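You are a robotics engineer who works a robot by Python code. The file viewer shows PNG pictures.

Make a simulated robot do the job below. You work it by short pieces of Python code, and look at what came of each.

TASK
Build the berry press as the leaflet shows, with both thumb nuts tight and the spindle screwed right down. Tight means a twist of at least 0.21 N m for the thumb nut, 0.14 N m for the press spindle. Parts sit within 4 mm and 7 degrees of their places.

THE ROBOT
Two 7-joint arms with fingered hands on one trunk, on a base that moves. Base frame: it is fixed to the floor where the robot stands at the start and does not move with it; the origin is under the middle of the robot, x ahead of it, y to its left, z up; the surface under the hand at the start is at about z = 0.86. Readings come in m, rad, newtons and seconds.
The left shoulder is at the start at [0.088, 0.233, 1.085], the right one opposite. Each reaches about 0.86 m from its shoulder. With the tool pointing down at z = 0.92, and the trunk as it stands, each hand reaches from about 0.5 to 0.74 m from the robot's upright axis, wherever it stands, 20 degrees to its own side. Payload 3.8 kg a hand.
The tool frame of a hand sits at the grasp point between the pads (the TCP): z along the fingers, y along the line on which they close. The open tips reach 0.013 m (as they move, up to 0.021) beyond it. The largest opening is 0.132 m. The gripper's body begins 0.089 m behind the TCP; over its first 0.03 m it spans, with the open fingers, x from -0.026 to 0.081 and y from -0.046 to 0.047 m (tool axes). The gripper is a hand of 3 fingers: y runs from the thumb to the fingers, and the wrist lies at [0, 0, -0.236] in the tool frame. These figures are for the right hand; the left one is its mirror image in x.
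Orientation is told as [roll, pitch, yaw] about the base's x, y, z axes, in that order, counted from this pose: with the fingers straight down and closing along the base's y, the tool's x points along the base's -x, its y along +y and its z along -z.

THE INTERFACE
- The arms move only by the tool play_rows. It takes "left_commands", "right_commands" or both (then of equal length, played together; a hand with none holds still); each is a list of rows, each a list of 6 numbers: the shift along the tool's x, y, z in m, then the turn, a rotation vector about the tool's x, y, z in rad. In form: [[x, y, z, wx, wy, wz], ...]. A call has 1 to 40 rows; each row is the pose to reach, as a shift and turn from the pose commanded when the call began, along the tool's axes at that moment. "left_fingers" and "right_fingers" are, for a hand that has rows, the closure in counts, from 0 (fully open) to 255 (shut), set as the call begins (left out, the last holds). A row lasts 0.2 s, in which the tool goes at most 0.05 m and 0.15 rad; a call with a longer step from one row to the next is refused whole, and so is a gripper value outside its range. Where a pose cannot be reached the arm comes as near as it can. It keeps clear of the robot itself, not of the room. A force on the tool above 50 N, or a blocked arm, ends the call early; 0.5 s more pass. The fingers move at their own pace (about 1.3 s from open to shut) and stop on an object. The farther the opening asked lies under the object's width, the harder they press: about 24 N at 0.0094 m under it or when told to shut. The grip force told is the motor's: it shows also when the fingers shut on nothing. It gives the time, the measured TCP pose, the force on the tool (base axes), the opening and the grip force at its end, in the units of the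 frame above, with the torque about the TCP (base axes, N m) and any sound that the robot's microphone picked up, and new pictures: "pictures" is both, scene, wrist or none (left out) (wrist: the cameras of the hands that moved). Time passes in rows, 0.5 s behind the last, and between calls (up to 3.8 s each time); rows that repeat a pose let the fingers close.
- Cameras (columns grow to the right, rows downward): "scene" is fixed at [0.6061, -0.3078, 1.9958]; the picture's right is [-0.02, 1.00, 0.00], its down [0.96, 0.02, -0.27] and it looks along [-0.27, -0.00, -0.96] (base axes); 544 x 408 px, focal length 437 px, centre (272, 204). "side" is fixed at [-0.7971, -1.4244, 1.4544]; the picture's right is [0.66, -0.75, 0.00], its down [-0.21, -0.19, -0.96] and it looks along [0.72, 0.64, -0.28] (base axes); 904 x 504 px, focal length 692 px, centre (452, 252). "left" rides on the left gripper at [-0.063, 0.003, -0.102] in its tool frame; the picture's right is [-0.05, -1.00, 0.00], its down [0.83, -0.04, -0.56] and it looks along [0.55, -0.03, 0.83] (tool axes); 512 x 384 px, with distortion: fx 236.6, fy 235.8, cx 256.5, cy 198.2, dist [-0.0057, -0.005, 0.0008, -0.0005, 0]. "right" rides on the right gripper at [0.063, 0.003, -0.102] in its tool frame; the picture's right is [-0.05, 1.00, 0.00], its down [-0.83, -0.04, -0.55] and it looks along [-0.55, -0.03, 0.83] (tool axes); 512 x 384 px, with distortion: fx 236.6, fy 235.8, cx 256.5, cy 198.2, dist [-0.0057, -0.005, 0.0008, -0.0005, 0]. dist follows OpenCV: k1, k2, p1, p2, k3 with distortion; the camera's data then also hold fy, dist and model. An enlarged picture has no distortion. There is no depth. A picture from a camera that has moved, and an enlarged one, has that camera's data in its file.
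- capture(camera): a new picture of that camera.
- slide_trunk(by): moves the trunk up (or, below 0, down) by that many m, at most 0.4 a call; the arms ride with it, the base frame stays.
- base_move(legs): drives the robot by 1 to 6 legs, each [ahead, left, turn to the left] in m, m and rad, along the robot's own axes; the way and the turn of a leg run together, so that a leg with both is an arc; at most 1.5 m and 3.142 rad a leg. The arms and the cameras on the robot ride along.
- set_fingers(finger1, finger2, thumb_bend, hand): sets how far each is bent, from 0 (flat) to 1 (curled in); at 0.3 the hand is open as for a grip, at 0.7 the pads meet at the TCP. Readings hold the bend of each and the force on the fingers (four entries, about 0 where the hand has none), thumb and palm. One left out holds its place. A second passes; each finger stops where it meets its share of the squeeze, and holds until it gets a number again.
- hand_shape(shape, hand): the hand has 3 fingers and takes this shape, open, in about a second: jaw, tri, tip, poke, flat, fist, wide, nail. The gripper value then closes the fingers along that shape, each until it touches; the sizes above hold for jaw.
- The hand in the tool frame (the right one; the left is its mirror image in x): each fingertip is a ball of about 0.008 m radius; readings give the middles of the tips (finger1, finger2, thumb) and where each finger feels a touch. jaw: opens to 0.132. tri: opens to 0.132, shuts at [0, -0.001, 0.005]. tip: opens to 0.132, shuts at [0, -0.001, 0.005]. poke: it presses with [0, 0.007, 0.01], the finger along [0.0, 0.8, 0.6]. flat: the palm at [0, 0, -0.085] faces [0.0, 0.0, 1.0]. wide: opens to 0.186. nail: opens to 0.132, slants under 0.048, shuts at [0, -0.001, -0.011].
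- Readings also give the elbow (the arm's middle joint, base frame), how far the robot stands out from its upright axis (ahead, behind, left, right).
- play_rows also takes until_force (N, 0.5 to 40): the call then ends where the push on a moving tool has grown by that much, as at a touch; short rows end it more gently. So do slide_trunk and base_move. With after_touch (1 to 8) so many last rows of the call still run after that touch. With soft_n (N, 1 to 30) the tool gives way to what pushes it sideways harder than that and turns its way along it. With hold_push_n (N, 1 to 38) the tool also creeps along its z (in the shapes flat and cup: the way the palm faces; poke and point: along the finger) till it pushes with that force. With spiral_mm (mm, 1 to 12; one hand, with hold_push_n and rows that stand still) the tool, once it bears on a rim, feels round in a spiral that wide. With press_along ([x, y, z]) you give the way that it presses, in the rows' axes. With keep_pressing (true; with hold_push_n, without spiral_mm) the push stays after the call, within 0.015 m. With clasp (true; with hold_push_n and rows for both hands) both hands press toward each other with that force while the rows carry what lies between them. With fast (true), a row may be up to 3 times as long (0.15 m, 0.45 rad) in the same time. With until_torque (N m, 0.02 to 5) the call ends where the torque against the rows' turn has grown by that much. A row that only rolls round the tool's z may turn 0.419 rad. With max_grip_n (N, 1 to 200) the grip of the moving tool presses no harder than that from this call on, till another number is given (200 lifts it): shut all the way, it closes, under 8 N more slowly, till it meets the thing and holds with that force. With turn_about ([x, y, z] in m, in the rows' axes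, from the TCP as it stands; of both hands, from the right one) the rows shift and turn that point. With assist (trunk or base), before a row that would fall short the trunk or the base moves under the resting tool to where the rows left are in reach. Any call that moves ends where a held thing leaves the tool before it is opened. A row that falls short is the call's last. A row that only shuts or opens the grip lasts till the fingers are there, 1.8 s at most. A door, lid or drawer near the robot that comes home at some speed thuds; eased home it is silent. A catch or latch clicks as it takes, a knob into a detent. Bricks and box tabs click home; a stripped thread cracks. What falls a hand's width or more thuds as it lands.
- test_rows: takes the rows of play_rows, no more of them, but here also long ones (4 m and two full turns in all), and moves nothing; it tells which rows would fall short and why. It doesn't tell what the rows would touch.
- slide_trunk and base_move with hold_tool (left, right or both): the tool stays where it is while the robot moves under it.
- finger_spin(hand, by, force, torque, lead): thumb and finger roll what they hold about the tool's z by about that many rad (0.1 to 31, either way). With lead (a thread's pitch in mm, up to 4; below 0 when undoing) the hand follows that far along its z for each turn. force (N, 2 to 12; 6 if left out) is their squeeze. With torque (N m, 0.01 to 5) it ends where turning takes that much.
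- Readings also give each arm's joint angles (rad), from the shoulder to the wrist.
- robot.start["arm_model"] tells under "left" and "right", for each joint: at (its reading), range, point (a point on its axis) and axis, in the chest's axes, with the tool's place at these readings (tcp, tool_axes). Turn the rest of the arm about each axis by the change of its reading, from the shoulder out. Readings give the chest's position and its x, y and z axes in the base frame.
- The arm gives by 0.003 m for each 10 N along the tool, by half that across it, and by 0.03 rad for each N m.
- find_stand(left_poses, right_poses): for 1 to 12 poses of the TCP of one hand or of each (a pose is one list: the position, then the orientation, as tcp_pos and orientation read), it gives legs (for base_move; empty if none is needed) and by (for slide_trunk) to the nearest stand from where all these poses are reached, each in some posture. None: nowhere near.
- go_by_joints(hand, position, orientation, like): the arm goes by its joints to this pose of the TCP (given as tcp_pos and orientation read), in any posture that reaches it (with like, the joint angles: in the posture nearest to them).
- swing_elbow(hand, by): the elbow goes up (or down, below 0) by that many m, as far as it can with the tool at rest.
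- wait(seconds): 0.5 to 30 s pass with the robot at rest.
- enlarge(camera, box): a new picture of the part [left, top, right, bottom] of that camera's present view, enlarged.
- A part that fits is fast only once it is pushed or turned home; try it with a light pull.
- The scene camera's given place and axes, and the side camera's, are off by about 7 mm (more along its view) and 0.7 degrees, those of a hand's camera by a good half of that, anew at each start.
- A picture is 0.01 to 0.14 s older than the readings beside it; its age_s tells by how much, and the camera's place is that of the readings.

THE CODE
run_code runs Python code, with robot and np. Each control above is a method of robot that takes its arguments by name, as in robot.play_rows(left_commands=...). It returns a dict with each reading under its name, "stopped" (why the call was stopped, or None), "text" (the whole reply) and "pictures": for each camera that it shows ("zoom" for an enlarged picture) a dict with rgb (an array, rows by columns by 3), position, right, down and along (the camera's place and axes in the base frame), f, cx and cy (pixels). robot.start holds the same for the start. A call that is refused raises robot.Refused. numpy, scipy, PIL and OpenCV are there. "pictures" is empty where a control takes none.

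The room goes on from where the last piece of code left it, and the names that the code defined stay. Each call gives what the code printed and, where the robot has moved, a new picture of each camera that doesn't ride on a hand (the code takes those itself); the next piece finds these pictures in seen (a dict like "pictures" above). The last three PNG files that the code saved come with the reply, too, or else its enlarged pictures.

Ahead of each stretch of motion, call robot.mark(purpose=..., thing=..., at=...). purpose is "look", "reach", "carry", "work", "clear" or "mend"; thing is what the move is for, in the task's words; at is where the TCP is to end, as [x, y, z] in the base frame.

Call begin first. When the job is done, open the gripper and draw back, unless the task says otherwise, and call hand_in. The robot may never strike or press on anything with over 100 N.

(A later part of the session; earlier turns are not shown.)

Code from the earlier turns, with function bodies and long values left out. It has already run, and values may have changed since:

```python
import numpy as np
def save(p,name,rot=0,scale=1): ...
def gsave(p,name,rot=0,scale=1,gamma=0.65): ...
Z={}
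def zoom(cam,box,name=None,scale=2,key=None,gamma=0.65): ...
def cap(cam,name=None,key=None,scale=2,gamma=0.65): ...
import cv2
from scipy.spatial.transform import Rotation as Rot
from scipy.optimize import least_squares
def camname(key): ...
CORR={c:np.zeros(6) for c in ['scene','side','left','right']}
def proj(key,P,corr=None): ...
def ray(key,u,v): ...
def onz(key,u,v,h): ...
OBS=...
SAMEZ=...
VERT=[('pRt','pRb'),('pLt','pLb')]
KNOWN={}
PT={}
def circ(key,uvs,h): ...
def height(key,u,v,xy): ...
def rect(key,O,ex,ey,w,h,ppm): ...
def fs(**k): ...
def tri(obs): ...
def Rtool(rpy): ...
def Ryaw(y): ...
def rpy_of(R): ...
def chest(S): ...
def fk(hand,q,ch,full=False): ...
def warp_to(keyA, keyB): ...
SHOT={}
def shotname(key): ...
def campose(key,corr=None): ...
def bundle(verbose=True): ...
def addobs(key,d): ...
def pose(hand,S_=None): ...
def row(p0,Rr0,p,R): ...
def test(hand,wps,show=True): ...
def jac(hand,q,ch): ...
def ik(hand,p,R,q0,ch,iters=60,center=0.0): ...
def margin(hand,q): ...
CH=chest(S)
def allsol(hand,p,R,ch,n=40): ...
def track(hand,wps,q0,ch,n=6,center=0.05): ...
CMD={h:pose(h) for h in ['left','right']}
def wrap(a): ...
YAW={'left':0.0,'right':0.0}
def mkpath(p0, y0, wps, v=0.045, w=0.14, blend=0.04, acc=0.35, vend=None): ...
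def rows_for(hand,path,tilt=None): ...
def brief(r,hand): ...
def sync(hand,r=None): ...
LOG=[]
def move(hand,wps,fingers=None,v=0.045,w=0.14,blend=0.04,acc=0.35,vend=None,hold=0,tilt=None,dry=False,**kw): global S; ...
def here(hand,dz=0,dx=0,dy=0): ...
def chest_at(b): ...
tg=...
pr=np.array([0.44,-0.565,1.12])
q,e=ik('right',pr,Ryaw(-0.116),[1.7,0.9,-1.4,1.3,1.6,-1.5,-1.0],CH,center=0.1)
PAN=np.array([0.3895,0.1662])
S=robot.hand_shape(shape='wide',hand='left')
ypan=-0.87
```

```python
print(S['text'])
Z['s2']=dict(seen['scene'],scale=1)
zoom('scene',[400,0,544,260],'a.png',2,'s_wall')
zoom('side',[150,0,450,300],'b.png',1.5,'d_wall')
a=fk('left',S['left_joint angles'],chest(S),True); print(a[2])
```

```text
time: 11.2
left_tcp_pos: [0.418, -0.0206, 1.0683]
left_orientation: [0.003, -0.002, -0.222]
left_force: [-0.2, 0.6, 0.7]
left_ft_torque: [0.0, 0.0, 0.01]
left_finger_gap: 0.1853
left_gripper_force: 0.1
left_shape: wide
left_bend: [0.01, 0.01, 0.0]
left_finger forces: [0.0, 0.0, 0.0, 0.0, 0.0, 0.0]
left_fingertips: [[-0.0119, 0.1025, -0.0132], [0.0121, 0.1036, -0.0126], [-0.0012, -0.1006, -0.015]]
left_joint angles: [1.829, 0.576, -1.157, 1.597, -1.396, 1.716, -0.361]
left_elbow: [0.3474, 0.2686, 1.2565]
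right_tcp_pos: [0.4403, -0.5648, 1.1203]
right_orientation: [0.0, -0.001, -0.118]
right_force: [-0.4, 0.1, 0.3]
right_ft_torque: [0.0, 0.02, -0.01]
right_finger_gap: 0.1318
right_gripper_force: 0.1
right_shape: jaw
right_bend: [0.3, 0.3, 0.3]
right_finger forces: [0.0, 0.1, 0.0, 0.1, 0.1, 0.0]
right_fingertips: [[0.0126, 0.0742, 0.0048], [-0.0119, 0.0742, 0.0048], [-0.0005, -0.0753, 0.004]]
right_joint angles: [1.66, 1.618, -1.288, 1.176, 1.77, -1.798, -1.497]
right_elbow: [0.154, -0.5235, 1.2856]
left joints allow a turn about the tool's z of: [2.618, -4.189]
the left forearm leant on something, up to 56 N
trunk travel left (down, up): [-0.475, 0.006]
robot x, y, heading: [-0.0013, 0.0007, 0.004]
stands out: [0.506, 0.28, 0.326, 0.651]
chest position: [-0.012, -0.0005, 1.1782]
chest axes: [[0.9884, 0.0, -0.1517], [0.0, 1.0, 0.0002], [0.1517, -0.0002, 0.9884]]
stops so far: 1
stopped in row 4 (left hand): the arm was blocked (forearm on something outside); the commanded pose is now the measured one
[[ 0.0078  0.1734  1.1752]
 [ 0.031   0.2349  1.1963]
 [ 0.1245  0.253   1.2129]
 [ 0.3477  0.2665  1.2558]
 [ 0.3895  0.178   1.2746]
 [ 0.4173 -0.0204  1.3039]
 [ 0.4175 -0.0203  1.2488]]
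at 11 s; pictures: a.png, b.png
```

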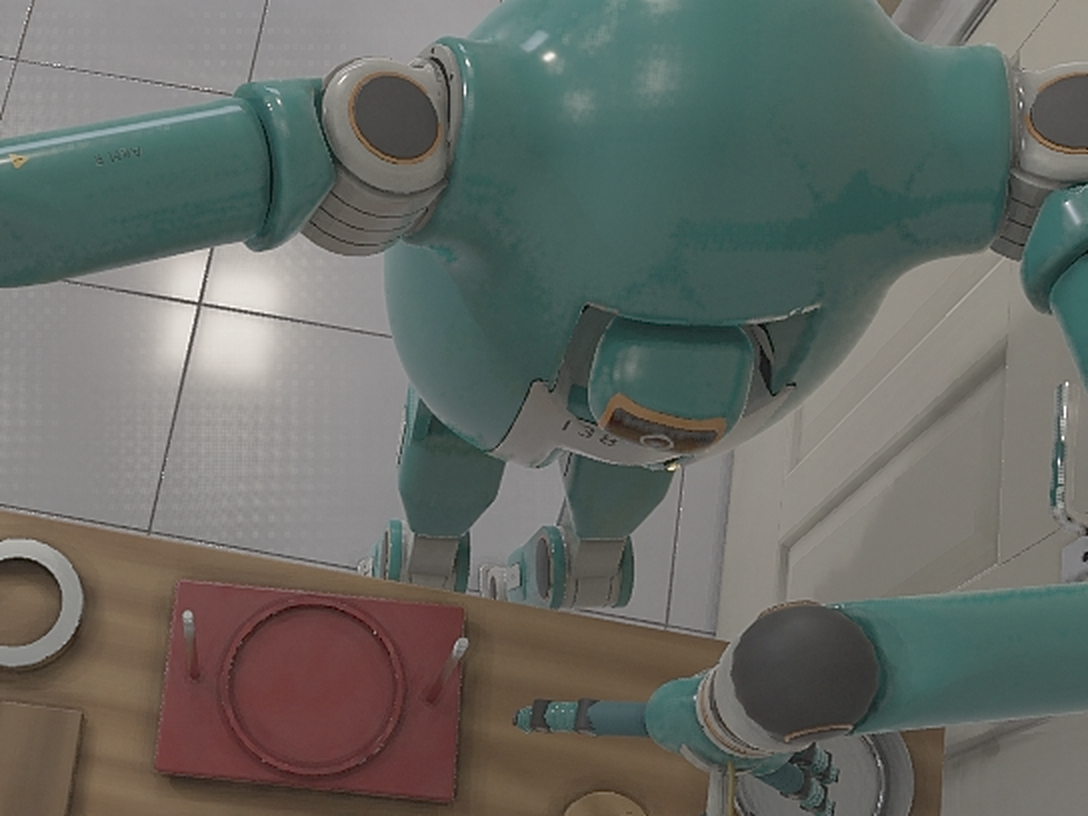

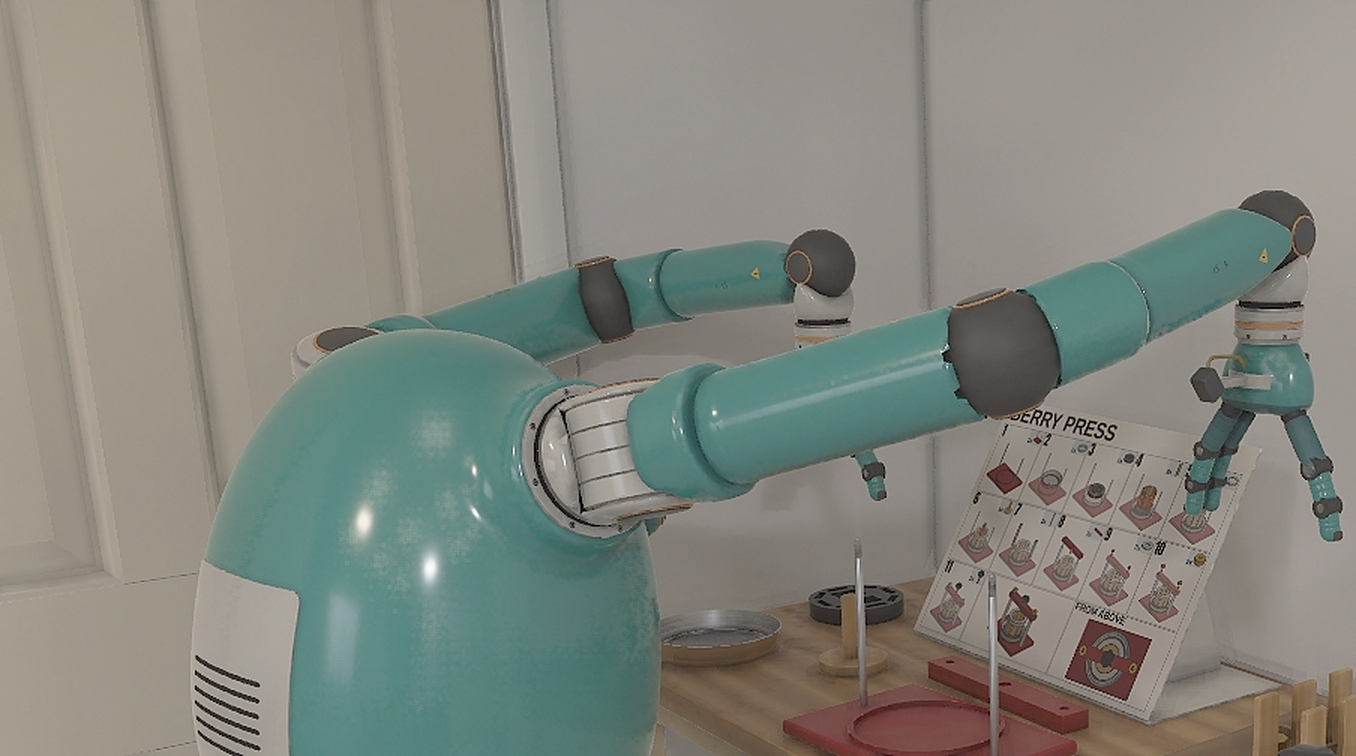

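```python
for uv in [(714,635),(720,640),(728,460),(735,455)]: print('floor line',onz('s_wall',*uv,0.0))
n_=np.array([0.986,-0.166,0]); t_=np.array([0.166,0.986,0])
for uv in [(714,635),(720,640),(728,460),(735,455)]: print(onz('s_wall',*uv,0.0)@t_)
print('floor line l2',[onz('l2',*uv,0.0)@t_ for uv in [(410,470),(400,420),(418,490)]])
# corner of the walls seen in side view and in r2 (back wall)
def onplane(key,u,v,n,c):
    p,d=ray(key,u,v); return p+d*(c-p@n)/(d@n)
for L in [0.36,0.38,0.40,0.42]:
    print(L,'corner',onplane('d_wall',930,400,t_,L),onplane('d_wall',930,400,t_,L)@n_,'frame',onplane('d_wall',566,240,t_,L),'door edge',onplane('d_wall',513,240,t_,L))
print('table back',np.array([0.6451,-0.8429,0])@n_,'table left',np.array([0.2998,0.289,0])@t_,'elbow',np.array(S['left_elbow'])@t_)
zoom('side',[280,330,480,504],'a.png',1.5,'d_under')
zoom('left',[0,100,260,384],'b.png',2,'l2_wall')
```

```text
floor line [0.0176 0.4007 0.    ]
floor line [0.0254 0.4093 0.    ]
floor line [-0.2705  0.4447  0.    ]
floor line [-0.2792  0.4564  0.    ]
0.39806744061937527
0.40775004104660517
0.39354509960065137
0.40365480091163913
floor line l2 [np.float64(0.3968353416016139), np.float64(0.40377884274931847), np.float64(0.3800360253757876)]
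0.36 corner [0.811  0.2286 1.0923] 0.7616952034583879 frame [0.3304 0.3095 1.3224] door edge [0.2703 0.3196 1.3253]
0.38 corner [0.828  0.246  1.0885] 0.7755307075111186 frame [0.3423 0.3278 1.321 ] door edge [0.2815 0.338  1.324 ]
0.4 corner [0.8449 0.2634 1.0847] 0.789366211563849 frame [0.3542 0.346  1.3196] door edge [0.2928 0.3564 1.3226]
0.42 corner [0.8619 0.2809 1.0808] 0.8032017156165794 frame [0.3662 0.3643 1.3182] door edge [0.3041 0.3748 1.3212]
table back 0.77599 table left 0.3347208 elbow 0.322508
at 11 s; pictures: a.png, b.png
```

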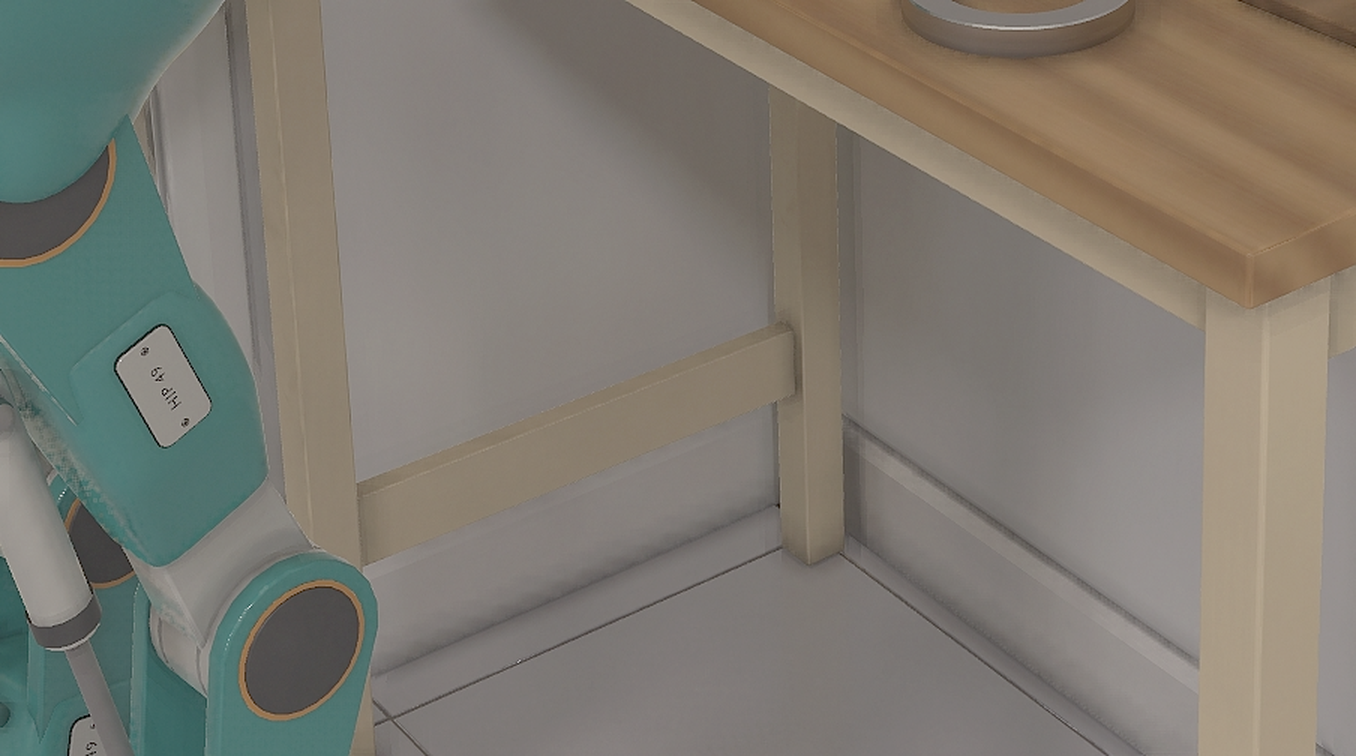

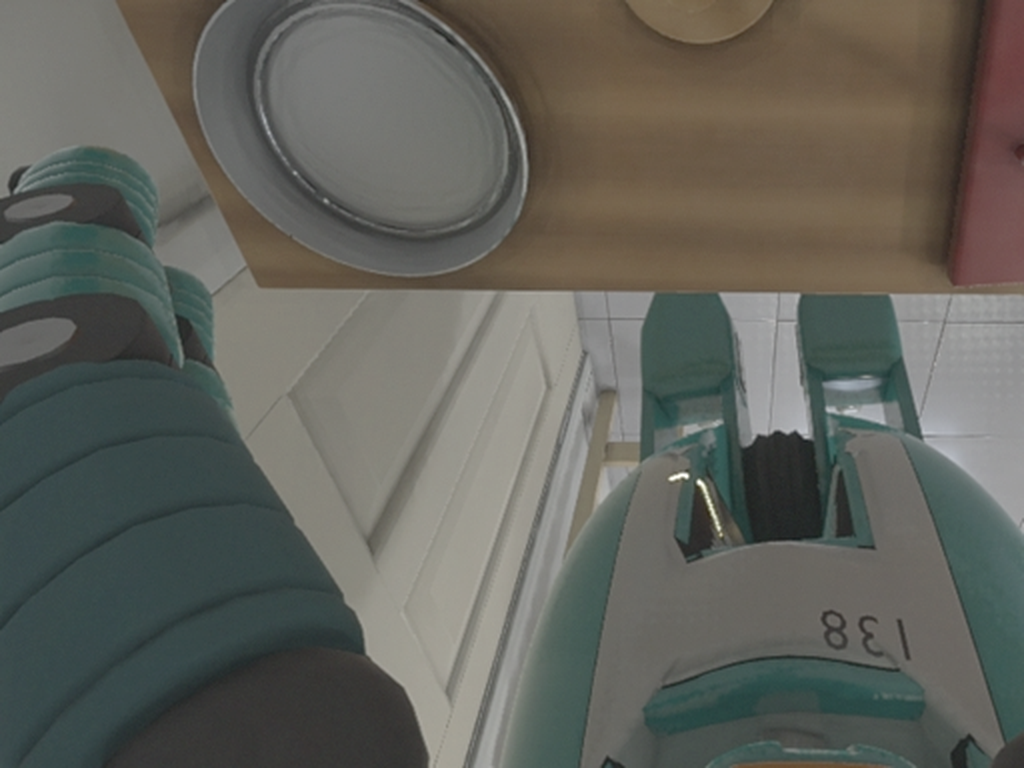

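```python
def TL(p): return np.array([p[0]*n_[0]+p[1]*n_[1],p[0]*t_[0]+p[1]*t_[1]])
def shoulder(b,side):
    c,s=np.cos(b[2]),np.sin(b[2]); return np.array([b[0]+c*0.031-s*side*0.236,b[1]+s*0.031+c*side*0.236,1.196])
def elbow_l(b,p):
    sh=shoulder(b,1); w=np.array(p)+[0,0,0.236]; d=np.linalg.norm(w-sh); L1,L2=0.325,0.302
    if d>L1+L2: return 9,d
    x=(L1**2-L2**2+d*d)/(2*d); r=np.sqrt(L1**2-x*x); u=(w-sh)/d; c=sh+u*x
    return c@t_+r*np.sqrt(1-(u@t_)**2),d
def rd(b,p): return np.linalg.norm(np.array(p)+[0,0,0.236]-shoulder(b,-1))
res=[]
for a in [0,0.02,0.04,0.06]:
  for l in np.arange(-0.40,-0.15,0.02):
    for h in np.arange(-0.3,0.31,0.05):
        xy=a*n_+l*t_; b=(xy[0],xy[1],h-0.168)
        e1,d1=elbow_l(b,[0.3895,0.166,0.93]); e2,d2=elbow_l(b,[0.601,0.153,0.873])
        r1=max(rd(b,[0.585,-0.711,1.03]),rd(b,[0.60,-0.642,0.95]),rd(b,[0.607,-0.587,0.95])); r2=rd(b,[0.252,-0.513,0.9])
        if max(e1,e2)<0.305 and d2<0.595: res.append((r1,a,l,h,e1,e2,d2,r2,*b))
res.sort()
for r in res[:15]: print(np.array(r).round(3))
print(len(res))
```

```text
[ 0.585  0.06  -0.26   0.15   0.303  0.218  0.586  0.218  0.016 -0.266 -0.018]
[ 0.592  0.06  -0.28   0.1    0.283  0.207  0.586  0.233  0.013 -0.286 -0.068]
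[ 0.596  0.06  -0.26   0.1    0.303  0.229  0.576  0.229  0.016 -0.266 -0.068]
[ 0.601  0.06  -0.3    0.05   0.262  0.194  0.586  0.249  0.009 -0.306 -0.118]
[ 0.603  0.06  -0.28   0.05   0.282  0.217  0.576  0.244  0.013 -0.286 -0.118]
[ 0.607  0.06  -0.26   0.05   0.302  0.238  0.566  0.241  0.016 -0.266 -0.118]
[ 0.61   0.06  -0.32  -0.     0.239  0.179  0.588  0.267  0.006 -0.325 -0.168]
[ 0.612  0.06  -0.3   -0.     0.259  0.203  0.577  0.26   0.009 -0.306 -0.168]
[ 0.615  0.06  -0.28  -0.     0.28   0.225  0.567  0.256  0.013 -0.286 -0.168]
[ 0.615  0.04  -0.26   0.1    0.302  0.21   0.593  0.249 -0.004 -0.263 -0.068]
[ 0.618  0.06  -0.26  -0.     0.3    0.245  0.556  0.252  0.016 -0.266 -0.168]
[ 0.622  0.06  -0.32  -0.05   0.236  0.187  0.58   0.278  0.006 -0.325 -0.218]
[ 0.623  0.04  -0.28   0.05   0.282  0.199  0.593  0.263 -0.007 -0.283 -0.118]
[ 0.624  0.06  -0.3   -0.05   0.256  0.209  0.569  0.272  0.009 -0.306 -0.218]
[ 0.625  0.06  -0.34  -0.05   0.216  0.162  0.592  0.285  0.003 -0.345 -0.218]
124
at 11 s; pictures: none, as the robot has not moved
```

```python
print('handle',[onplane('s_wall',1060,v,t_,L) for v,L in [(400,0.35),(510,0.35)]])
def emu(b,w):
    c,s=np.cos(b[2]-0.004),np.sin(b[2]-0.004); dx,dy=w[0]-b[0],w[1]-b[1]
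    return [c*dx+s*dy,-s*dx+c*dy,w[2],w[3]-b[2]+0.004]
def testb(hand,b,wps):
    r=test(hand,[emu(b,w) for w in wps],show=False); print(hand,r['text'].split('\n')[0])
for b in [(0.013,-0.286,-0.068),(0.005,-0.295,-0.068)]:
    print(b)
    testb('right',b,[[0.607,-0.587,1.03,-0.116],[0.607,-0.587,0.943,-0.116],[0.60,-0.642,0.943,-0.116],[0.585,-0.711,1.06,-0.116],[0.585,-0.711,0.995,-0.116],[0.528,-0.666,0.872,0],[0.367,-0.669,0.93,0],[0.252,-0.513,1.0,0],[0.252,-0.513,0.868,0],[0.252,-0.513,1.08,0],[0.315,-0.355,1.2,0],[0.332,-0.155,1.2,0],[0.473,-0.22,0.87,1.4]])
    testb('right',b,[[0.40,-0.4,1.12,0],[0.328,-0.209,1.12,0],[0.328,-0.209,0.96,0],[0.278,-0.25,0.96,1.5],[0.32,-0.30,0.96,2.4],[0.32,-0.30,0.96,0],[0.37,-0.25,0.96,-1.65],[0.35,-0.22,0.96,-2.4]])
    testb('left',b,[[0.3895,0.166,1.0,-0.87],[0.3895,0.166,0.88,-0.87],[0.3895,0.166,1.1,-0.87],[0.324,-0.255,1.1,-0.87],[0.324,-0.255,0.89,-0.87],[0.324,-0.255,1.1,-0.87],[0.601,0.153,1.0,-0.19],[0.601,0.153,0.872,-0.19]])
```

```text
handle [array([0.1079, 0.3368, 1.0017]), array([0.2039, 0.3206, 1.0059])]
(0.013, -0.286, -0.068)
right right hand would fall short: row 8, 9, 10, 12, 13 (row 8: joint 4, 6 at its end (1 is at the shoulder); short by 0.021 m and 0.0 rad; the last pose is in reach with the trunk moved by -0.25 m; with assist the robot looks for a place from which the rows are in reach)
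right right hand would fall short: row 1, 2, 3, 4, 5, 6, 7, 8 (row 1: the arm would meet the other arm; short by 0.005 m and 0.0 rad; another posture of the arm reaches the last pose; with assist the robot looks for a place from which the rows are in reach)
left every row is in reach
(0.005, -0.295, -0.068)
right right hand would fall short: row 8, 9, 10, 12, 13 (row 8: joint 4, 6 at its end (1 is at the shoulder); short by 0.008 m and 0.0 rad; the last pose is in reach with the trunk moved by -0.25 m; with assist the robot looks for a place from which the rows are in reach)
right right hand would fall short: row 1, 2, 3, 4, 5, 6, 7, 8 (row 1: the arm would meet the other arm; short by 0.017 m and 0.0 rad; the last pose is in reach with the trunk moved by -0.05 m; with assist the robot looks for a place from which the rows are in reach)
left every row is in reach
at 11 s; pictures: scene, side
```

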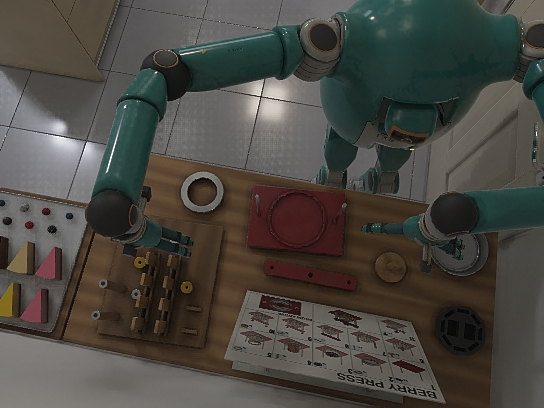

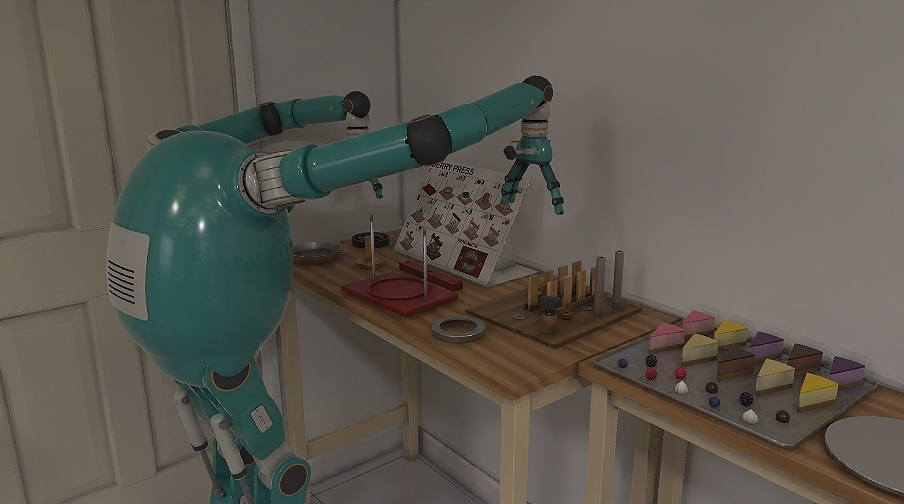

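```python
b1=np.array([0.010,-0.29,-0.068]); b0=np.array([-0.0013,0.0007,0.004])
print([round(elbow_l(b0+(b1-b0)*s,S['left_tcp_pos'])[0],3) for s in np.linspace(0,1,8)])
# a leg is an arc: way and turn run together
dth=b1[2]-b0[2]; d=Rot.from_euler('z',-b0[2]).apply([b1[0]-b0[0],b1[1]-b0[1],0])
print(d,dth)
robot.mark(purpose='mend',thing='juice pan',at=list(S['left_tcp_pos']))
S=robot.base_move(legs=[[float(d[0]),float(d[1]),float(dth)]],hold_tool='both'); print(S['text'])
```

```text
[np.float64(0.323), np.float64(0.322), np.float64(0.318), np.float64(0.312), np.float64(0.302), np.float64(0.289), np.float64(0.27), np.float64(0.247)]
[ 0.0101 -0.2907  0.    ] -0.07200000000000001
time: 17.7
left_tcp_pos: [0.4198, -0.0189, 1.0675]
left_orientation: [0.003, 0.0, -0.222]
left_force: [0.7, 0.8, 0.2]
left_ft_torque: [0.0, 0.0, 0.04]
left_finger_gap: 0.1853
left_gripper_force: 0.0
left_shape: wide
left_bend: [0.01, 0.01, 0.0]
left_finger forces: [0.1, 0.0, 0.0, 0.1, 0.0, 0.0]
left_fingertips: [[-0.0119, 0.1025, -0.0132], [0.0121, 0.1036, -0.0126], [-0.0012, -0.1006, -0.015]]
left_joint angles: [1.471, 1.466, -0.981, 1.979, -1.312, 1.719, -0.826]
left_elbow: [0.2309, 0.2047, 1.2535]
right_tcp_pos: [0.4397, -0.5633, 1.1202]
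right_orientation: [0.003, -0.003, -0.119]
right_force: [-0.4, 0.6, -0.2]
right_ft_torque: [-0.01, 0.02, 0.01]
right_finger_gap: 0.1318
right_gripper_force: 0.0
right_shape: jaw
right_bend: [0.3, 0.3, 0.3]
right_finger forces: [0.0, 0.0, 0.0, 0.1, 0.0, 0.1]
right_fingertips: [[0.0126, 0.0742, 0.0048], [-0.0119, 0.0742, 0.0048], [-0.0005, -0.0753, 0.004]]
right_joint angles: [1.798, 1.232, -1.216, 1.686, 1.88, -1.752, -0.637]
right_elbow: [0.218, -0.7548, 1.2914]
trunk travel left (down, up): [-0.476, 0.006]
robot x, y, heading: [-0.0023, -0.2895, -0.077]
stands out: [0.51, 0.28, 0.58, 0.519]
chest position: [-0.0129, -0.2868, 1.179]
chest axes: [[0.9861, -0.0743, -0.1486], [0.0752, 0.9972, 0.0], [0.1482, -0.0112, 0.9889]]
stops so far: 1
at 18 s; pictures: scene, side
```

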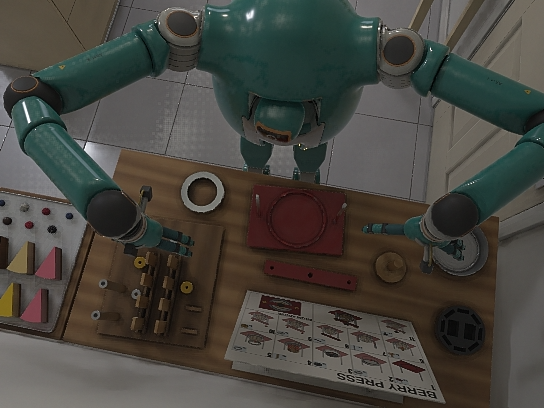

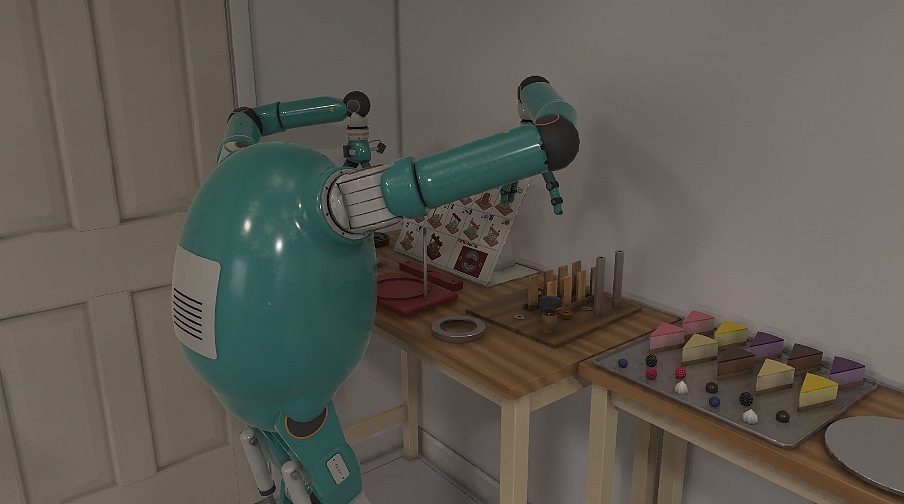

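```python
CH=chest(S); B=np.array(S['robot x, y, heading'])
sync('left'); CMD['left']=(np.array([0.419,-0.0197,1.068]),Ryaw(-0.222)); CMD['right']=(np.array([0.44,-0.564,1.12]),Ryaw(-0.118)); YAW['right']=-0.118
for p in [[0.40,0.08,1.04],[0.3895,0.166,1.02],[0.3895,0.166,0.88],[0.3895,0.166,1.1],[0.5,0.1,1.05],[0.601,0.153,0.97],[0.601,0.153,0.873]]: print(p,np.round(elbow_l(B,p),3))
track('left',[[0.3895,0.166,1.0,-0.87],[0.3895,0.166,0.88,-0.87],[0.324,-0.255,1.1,-0.87],[0.324,-0.255,0.9,-0.87],[0.601,0.153,0.97,-0.19],[0.601,0.153,0.872,-0.19]],S['left_joint angles'],CH)
test('left',[[0.3895,0.166,1.0,-0.87],[0.3895,0.166,0.88,-0.87],[0.3895,0.166,1.0,-0.87],[0.33,-0.2,1.1,-0.87],[0.324,-0.255,1.1,-0.87],[0.324,-0.255,0.895,-0.87],[0.324,-0.255,1.1,-0.87],[0.601,0.153,1.0,-0.19],[0.601,0.153,0.872,-0.19],[0.601,0.153,0.95,-0.19],[0.324,-0.255,1.1,-0.087],[0.324,-0.255,0.89,-0.087]])
zoom('left',[0,60,230,230],'a.png',2,'l3_pan'); zoom('left',[300,0,512,260],'b.png',2,'l3_base')
```

```text
[0.4, 0.08, 1.04] [0.271 0.387]
[0.3895, 0.166, 1.02] [0.277 0.413]
[0.3895, 0.166, 0.88] [0.277 0.416]
[0.3895, 0.166, 1.1] [0.275 0.432]
[0.5, 0.1, 1.05] [0.247 0.488]
[0.601, 0.153, 0.97] [0.196 0.593]
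[0.601, 0.153, 0.873] [0.188 0.599]
[ 0.3895  0.166   1.     -0.87  ] [ 1.17  1.89 -1.11  1.9  -1.3   1.4  -2.05] err 0.0 m 0.61 elbow [0.11 0.25 1.28]
[ 0.3895  0.166   0.88   -0.87  ] [ 1.01  1.77 -1.24  1.88 -1.46  1.12 -2.  ] err 0.0 m 0.63 elbow [0.13 0.25 1.24]
[ 0.324 -0.255  1.1   -0.87 ] [ 1.88  0.88 -1.12  2.07 -1.19  1.66 -0.72] err 0.0 m 0.34 elbow [0.34 0.04 1.3 ]
[ 0.324 -0.255  0.9   -0.87 ] [ 1.63  0.78 -1.49  2.16 -1.66  1.36 -0.65] err 0.0 m 0.36 elbow [0.36 0.03 1.2 ]
[ 0.601  0.153  0.97  -0.19 ] [ 1.56  1.16 -1.48  0.83 -1.33  1.49 -1.7 ] err 0.0 m 0.52 elbow [0.3  0.14 1.22]
[ 0.601  0.153  0.872 -0.19 ] [ 1.41  1.08 -1.51  0.78 -1.31  1.31 -1.72] err 0.0 m 0.69 elbow [0.31 0.14 1.18]
every row is in reach
left fingertips at the last pose, as now bent (base frame): [[0.344, -0.153, 0.904], [0.32, -0.151, 0.904], [0.314, -0.356, 0.906]]
at 18 s; pictures: scene, side, a.png, b.png
```

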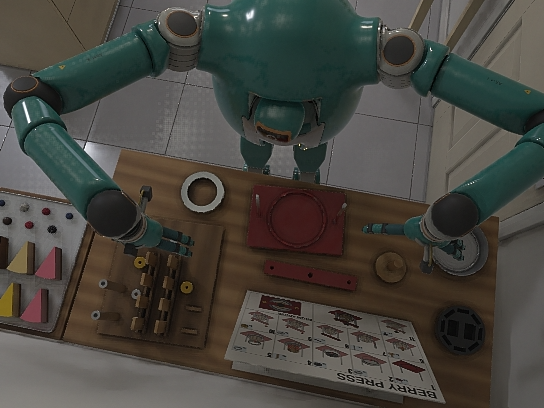

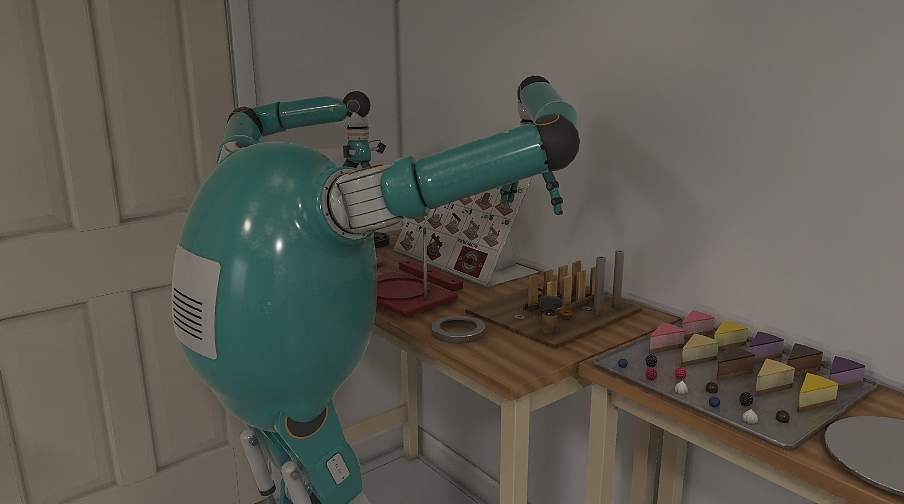

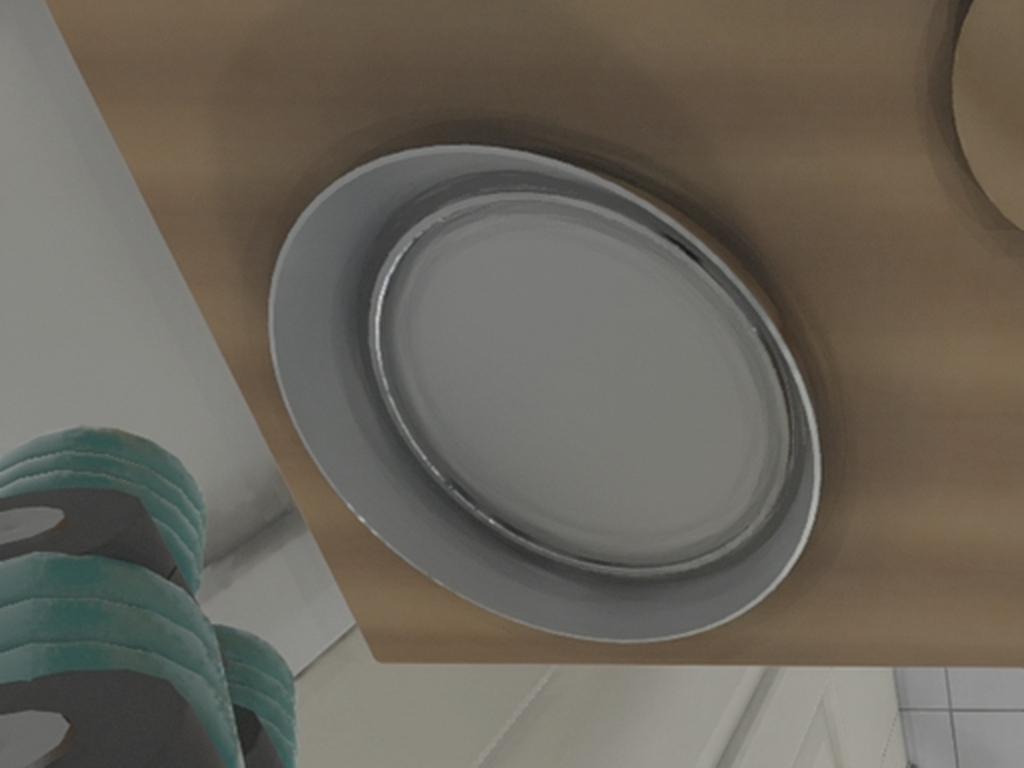

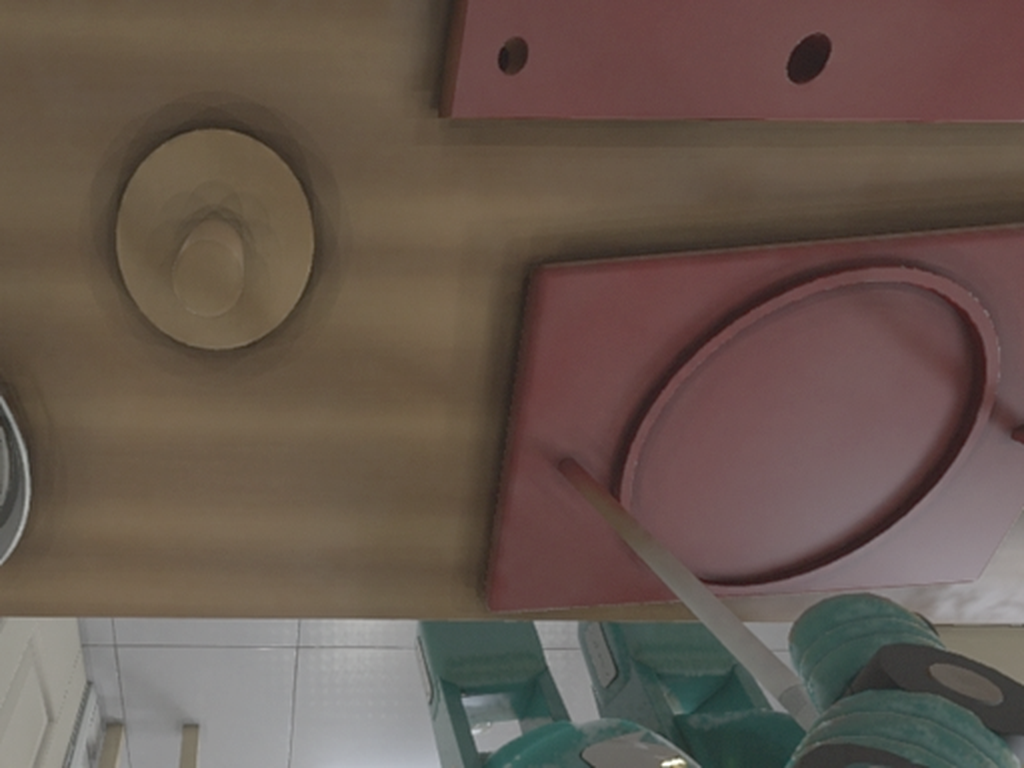

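```python
CIRC={}  # name -> {'obs':{key:[(u,v)..]}, 'x':[cx,cy,cz,r]}
def rays(key,uv,corr=None):
    z=Z[key]; p,R=campose(key,corr); s=z['scale']; uv=np.asarray(uv,float)
    x=(uv[:,0]/s-z['cx'])/z['f']; y=(uv[:,1]/s-z['cy'])/z.get('fy',z['f'])
    if 'dist' in z:
        u=cv2.undistortPoints(np.stack([x,y],1)[:,None,:],np.eye(3),np.array(z['dist']))[:,0]; x,y=u.T
    return p,np.stack([x,y,np.ones(len(x))],1)@R.T
def circres(key,uv,c,corr=None):
    p,d=rays(key,uv,corr); P=p+d*((c[2]-p[2])/d[:,2])[:,None]
    v=P[:,:2]-c[:2]; rr=np.linalg.norm(v,axis=1); u=v/rr[:,None]
    dn=d/np.linalg.norm(d,axis=1)[:,None]; tang=np.c_[-u[:,1],u[:,0],np.zeros(len(u))]
    nrm=np.cross(dn,tang); nrm/=np.linalg.norm(nrm,axis=1)[:,None]
    return (rr-c[3])*np.abs((nrm[:,:2]*u).sum(1)),np.linalg.norm(P-p,axis=1)
SHOTSIG=np.array([.0008]*3+[.0025]*3)
def bundle(verbose=True):
    names=list(OBS); cn=list(CIRC)
    shots=sorted({shotname(k) for n in names for k in OBS[n] if shotname(k)}|{shotname(k) for n in cn for k in CIRC[n]['obs'] if shotname(k)})
    cams=list(CORR)+shots; nc=6*len(cams); npt=nc+3*len(names)
    x0=np.concatenate([CORR[c] for c in CORR]+[SHOT.get(s,np.zeros(6)) for s in shots]+[PT[n] if n in PT else (KNOWN[n][0] if n in KNOWN else tri(OBS[n])) for n in names]+[np.array(CIRC[n]['x'],float) for n in cn])
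    bykey={}
    for i,n in enumerate(names):
        for k,uv in OBS[n].items(): bykey.setdefault(k,[]).append((i,uv[0],uv[1],uv[2] if len(uv)>2 else 1))
    bykey={k:np.array(v) for k,v in bykey.items()}; idx={n:i for i,n in enumerate(names)}
    def res(x,rep=False):
        corr={c:x[6*i:6*i+6] for i,c in enumerate(cams)}
        P=x[nc:npt].reshape(-1,3); Cc=x[npt:].reshape(-1,4); r=[]
        for c in cams:
            s=np.array([.005,.005,.008,.008,.008,.008]) if c in('scene','side') else (np.array([.003,.003,.004,.005,.005,.005]) if c in CORR else SHOTSIG)
            r.append(corr[c]/s)
        for k,a in bykey.items():
            ii=a[:,0].astype(int); e=proj(k,P[ii],corr)-a[:,1:3]
            dist=np.linalg.norm(P[ii]-Z[k]['position'],axis=1); fpx=Z[k]['f']*Z[k]['scale']
            sig=np.hypot(1.2,0.0002*fpx/dist)*a[:,3]
            r.append((e/sig[:,None]).ravel())
            if rep:
                for j in range(len(ii)):
                    if np.linalg.norm(e[j]/sig[j])>3: print('  res',names[ii[j]],k,e[j].round(1),'mm',(e[j]/fpx*dist[j]*1000).round(1))
        for j,n in enumerate(cn):
            for k,uv in CIRC[n]['obs'].items():
                e,dist=circres(k,uv,Cc[j],corr); sig=np.hypot(1.5*dist/(Z[k]['f']*Z[k]['scale']),0.0003)*max(1,np.sqrt(len(uv)/8)); r.append(e/sig)
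                if rep and np.abs(e/sig).max()>3: print('  cres',n,k,(e*1000).round(1))
        for n in KNOWN:
            if n in idx: r.append((P[idx[n]]-KNOWN[n][0])/KNOWN[n][1])
        for g in SAMEZ:
            g=[idx[n] for n in g if n in idx]
            if len(g)>1: r.append((P[g[1:],2]-P[g[0],2])/0.0002)
        for a,b in VERT: r.append((P[idx[a]]-P[idx[b]])[:2]/0.0003)
        r.append(np.array([(np.linalg.norm(P[idx['pLt']]-P[idx['pRt']])-0.2)/0.001]))
        return np.concatenate(r)
    s=least_squares(res,x0,loss='soft_l1',x_scale=0.001,max_nfev=25)
    for i,c in enumerate(cams): (CORR if c in CORR else SHOT)[c]=s.x[6*i:6*i+6]
    cov=np.linalg.pinv(s.jac.T@s.jac); sd=np.sqrt(np.diag(cov))
    for i,n in enumerate(names):
        PT[n]=s.x[nc+3*i:nc+3+3*i]
        if verbose is True or (verbose and n in verbose): print(n,PT[n],(sd[nc+3*i:nc+3+3*i]*1000).round(1))
    for j,n in enumerate(cn):
        CIRC[n]['x']=s.x[npt+4*j:npt+4*j+4]
        if verbose is True or (verbose and n in verbose): print(n,CIRC[n]['x'],(sd[npt+4*j:npt+4*j+4]*1000).round(1))
    res(s.x,True)
    for i,c in enumerate(cams):
        if c in CORR: print(c,s.x[6*i:6*i+6],(sd[6*i:6*i+6]*1000).round(1))
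    print({k:(v*1000).round(1).tolist() for k,v in list(SHOT.items())[-4:]})
    print('cost',s.cost)
CIRC['pan0']={'x':[0.3895,0.166,0.885,0.078],'obs':{'s_pan2':[(228,375),(300,557),(430,674),(630,729),(820,672),(925,530),(946,410),(897,233)],'d_pan2':[(200,238),(400,223),(600,246),(662,295),(560,363),(330,402),(120,389)],
 'l3_pan':[(268,325),(300,215),(450,144),(600,176),(740,282),(822,470),(770,590),(630,643),(450,590),(320,472)]}}
CIRC['disc0']={'x':[0.601,0.153,0.88,0.0585],'obs':{'s_floor':[(247,460),(490,226),(767,530),(520,762)],'d_pan2':[(789,175),(1020,107),(1233,160),(1100,214),(900,220)]}}
CIRC['ring']={'x':[0.324,-0.255,0.882,0.0765],'obs':{'s_base':[(293,297),(495,108),(686,295),(485,490),(352,158),(632,433),(348,434)],'d_base':[(426,435),(600,380),(776,432),(600,495)],'r1_base':[(276,205),(470,12),(616,150),(430,367)],'r0_base':[(282,340),(520,119),(689,295),(470,535)]}}
CIRC['hoop0']={'x':[0.252,-0.513,0.873,0.058],'obs':{'s_ring':[(643,250),(845,60),(1031,235),(830,431)],'d_ring':[(85,390),(290,308),(492,385),(290,468)],'r0_board':[(395,150),(490,53),(620,205),(530,297)]}}
CIRC['pl0']={'x':[0.447,-0.009,0.872,0.04],'obs':{'l3_base':[(116,238),(214,128),(315,236),(218,350)],'l1_base':[(42,175),(125,92),(225,205),(142,290)],'d_pan2':[(834,455),(900,407),(1161,440),(1100,403)],'s_pan':[(80,400),(319,405)]}}
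addobs('r2_board',{'w1':(571,153),'n1':(702,420),'n2':(434,342),'w2':(474,479),'sl1':(315,605),'sl2':(361,731),'bc1':(204,31),'knob':(297,149,2)})
addobs('l3_base',{'bhL':(513,56),'bhC':(809,58),'pLb':(568,467,2),'plt':(208,276,2)})
bundle()
```

```text
bhR [ 0.4549 -0.3193  0.8789] [2.4 2.1 2.8]
bhC [ 0.4725 -0.2206  0.8789] [2.4 2.1 2.8]
bhL [ 0.4898 -0.1216  0.8789] [2.5 2.2 2.8]
pRt [ 0.3156 -0.3547  1.0523] [2.3 2.  2.7]
pLt [ 0.3328 -0.1551  1.0523] [2.4 2.1 2.7]
pRb [ 0.3156 -0.3548  0.878 ] [2.3 2.1 2.8]
pLb [ 0.3328 -0.1549  0.878 ] [2.4 2.1 2.8]
w1 [ 0.3835 -0.5782  0.8714] [2.4 2.2 2.8]
n1 [ 0.5094 -0.5349  0.8837] [2.4 2.2 2.8]
n2 [ 0.4482 -0.6595  0.8837] [2.4 2.3 2.8]
w2 [ 0.5274 -0.6651  0.8715] [2.5 2.4 2.8]
sl1 [ 0.5137 -0.7015  1.0036] [2.5 2.4 2.7]
sl2 [ 0.5835 -0.7099  1.0037] [2.6 2.5 2.7]
bc1 [ 0.3161 -0.7178  0.8671] [2.4 2.4 2.8]
bc2 [ 0.3473 -0.4501  0.867 ] [2.3 2.1 2.8]
bc3 [ 0.6223 -0.7537  0.8671] [2.7 2.6 2.8]
plt [ 0.4473 -0.0099  0.9434] [2.5 2.3 2.8]
beam_c1 [ 0.4759 -0.1016  0.8789] [2.5 2.2 2.8]
beam_c2 [ 0.4356 -0.3334  0.8789] [2.4 2.1 2.8]
lfBR [ 0.5127 -0.3814  0.865 ] [2.5 2.2 2.9]
lfBL [0.5841 0.0339 0.865 ] [2.8 2.7 2.9]
lfTR [ 0.6608 -0.4063  1.1251] [2.6 2.3 2.8]
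A1 [ 0.4506 -0.5679  0.9479] [2.4 2.2 2.7]
A2 [ 0.5022 -0.5741  0.9479] [2.4 2.3 2.8]
A3 [ 0.5543 -0.5802  0.9479] [2.5 2.3 2.8]
A4 [ 0.6062 -0.5862  0.9479] [2.5 2.3 2.8]
B1 [ 0.444  -0.6226  0.9479] [2.4 2.3 2.7]
B2 [ 0.4959 -0.6287  0.9479] [2.4 2.3 2.8]
B3 [ 0.5478 -0.6348  0.9479] [2.5 2.3 2.8]
knob [ 0.3663 -0.6681  0.9394] [2.4 2.4 2.8]
pan0 [0.3914 0.1638 0.8855 0.0773] [2.7 2.5 2.9 0.3]
disc0 [0.6019 0.1526 0.8805 0.0586] [2.8 2.7 3.  0.3]
ring [ 0.3243 -0.2552  0.8817  0.0771] [2.3 2.1 2.9 0.3]
hoop0 [ 0.2517 -0.5119  0.8731  0.0583] [2.3 2.2 2.8 0.3]
pl0 [ 0.4482 -0.0112  0.8728  0.0393] [2.5 2.3 2.9 0.3]
scene [-0.0058 -0.0074 -0.009   0.0041 -0.0022  0.0016] [2.8 3.4 3.5 2.3 1.9 2.3]
side [-0.0028 -0.0022  0.0038 -0.0027  0.0033  0.007 ] [4.1 3.1 5.  1.3 2.3 1.3]
left [-0.0012 -0.0016  0.0006  0.0006  0.0001 -0.0051] [2.2 2.7 2.5 3.5 2.5 2.9]
right [-0.      0.0007  0.0025  0.0069 -0.0052 -0.001 ] [2.1 2.2 2.7 2.9 2.6 2.5]
{'r0': [0.2, 0.2, -0.6, -0.3, -0.6, -0.6], 'r1': [-0.3, -0.6, 0.3, 4.0, -0.4, 0.6], 'l3': [0.3, -0.0, -0.0, 0.5, 0.5, 1.0], 'r2': [0.1, 0.3, 0.3, -0.8, 0.1, -0.3]}
cost 44.96002027807174
at 18 s; pictures: none, as the robot has not moved
```

```python
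PAN=CIRC['pan0']['x'][:2].copy()
robot.mark(purpose='reach',thing='juice pan',at=[PAN[0],PAN[1],0.88])
move('left',[[PAN[0],PAN[1],1.02,ypan*0.9],[PAN[0],PAN[1],0.94,ypan]])
print(S['left_elbow'],np.array(S['left_elbow'])@t_)
cap('left','a.png','l4')
```

```text
t 19.7 stop: None | pos [0.3906 0.1658 0.9392] rpy [-0.002, -0.001, -0.867] F [0.3, 0.4, 0.2] T [0.03, -0.01, 0.01] gap 0.1853 grip 0.0
    left joints allow a turn about the tool's z of : [0.873, -4.887]
    stops so far : 1
   err mm [-0.8  2.  -0.8] mrad [-2.  1.  3.] q [1.0, 1.833, -1.077, 1.895, -1.379, 1.264, -2.025]
[0.1186, 0.2538, 1.2613] 0.2699344
at 20 s; pictures: scene, side, a.png
```

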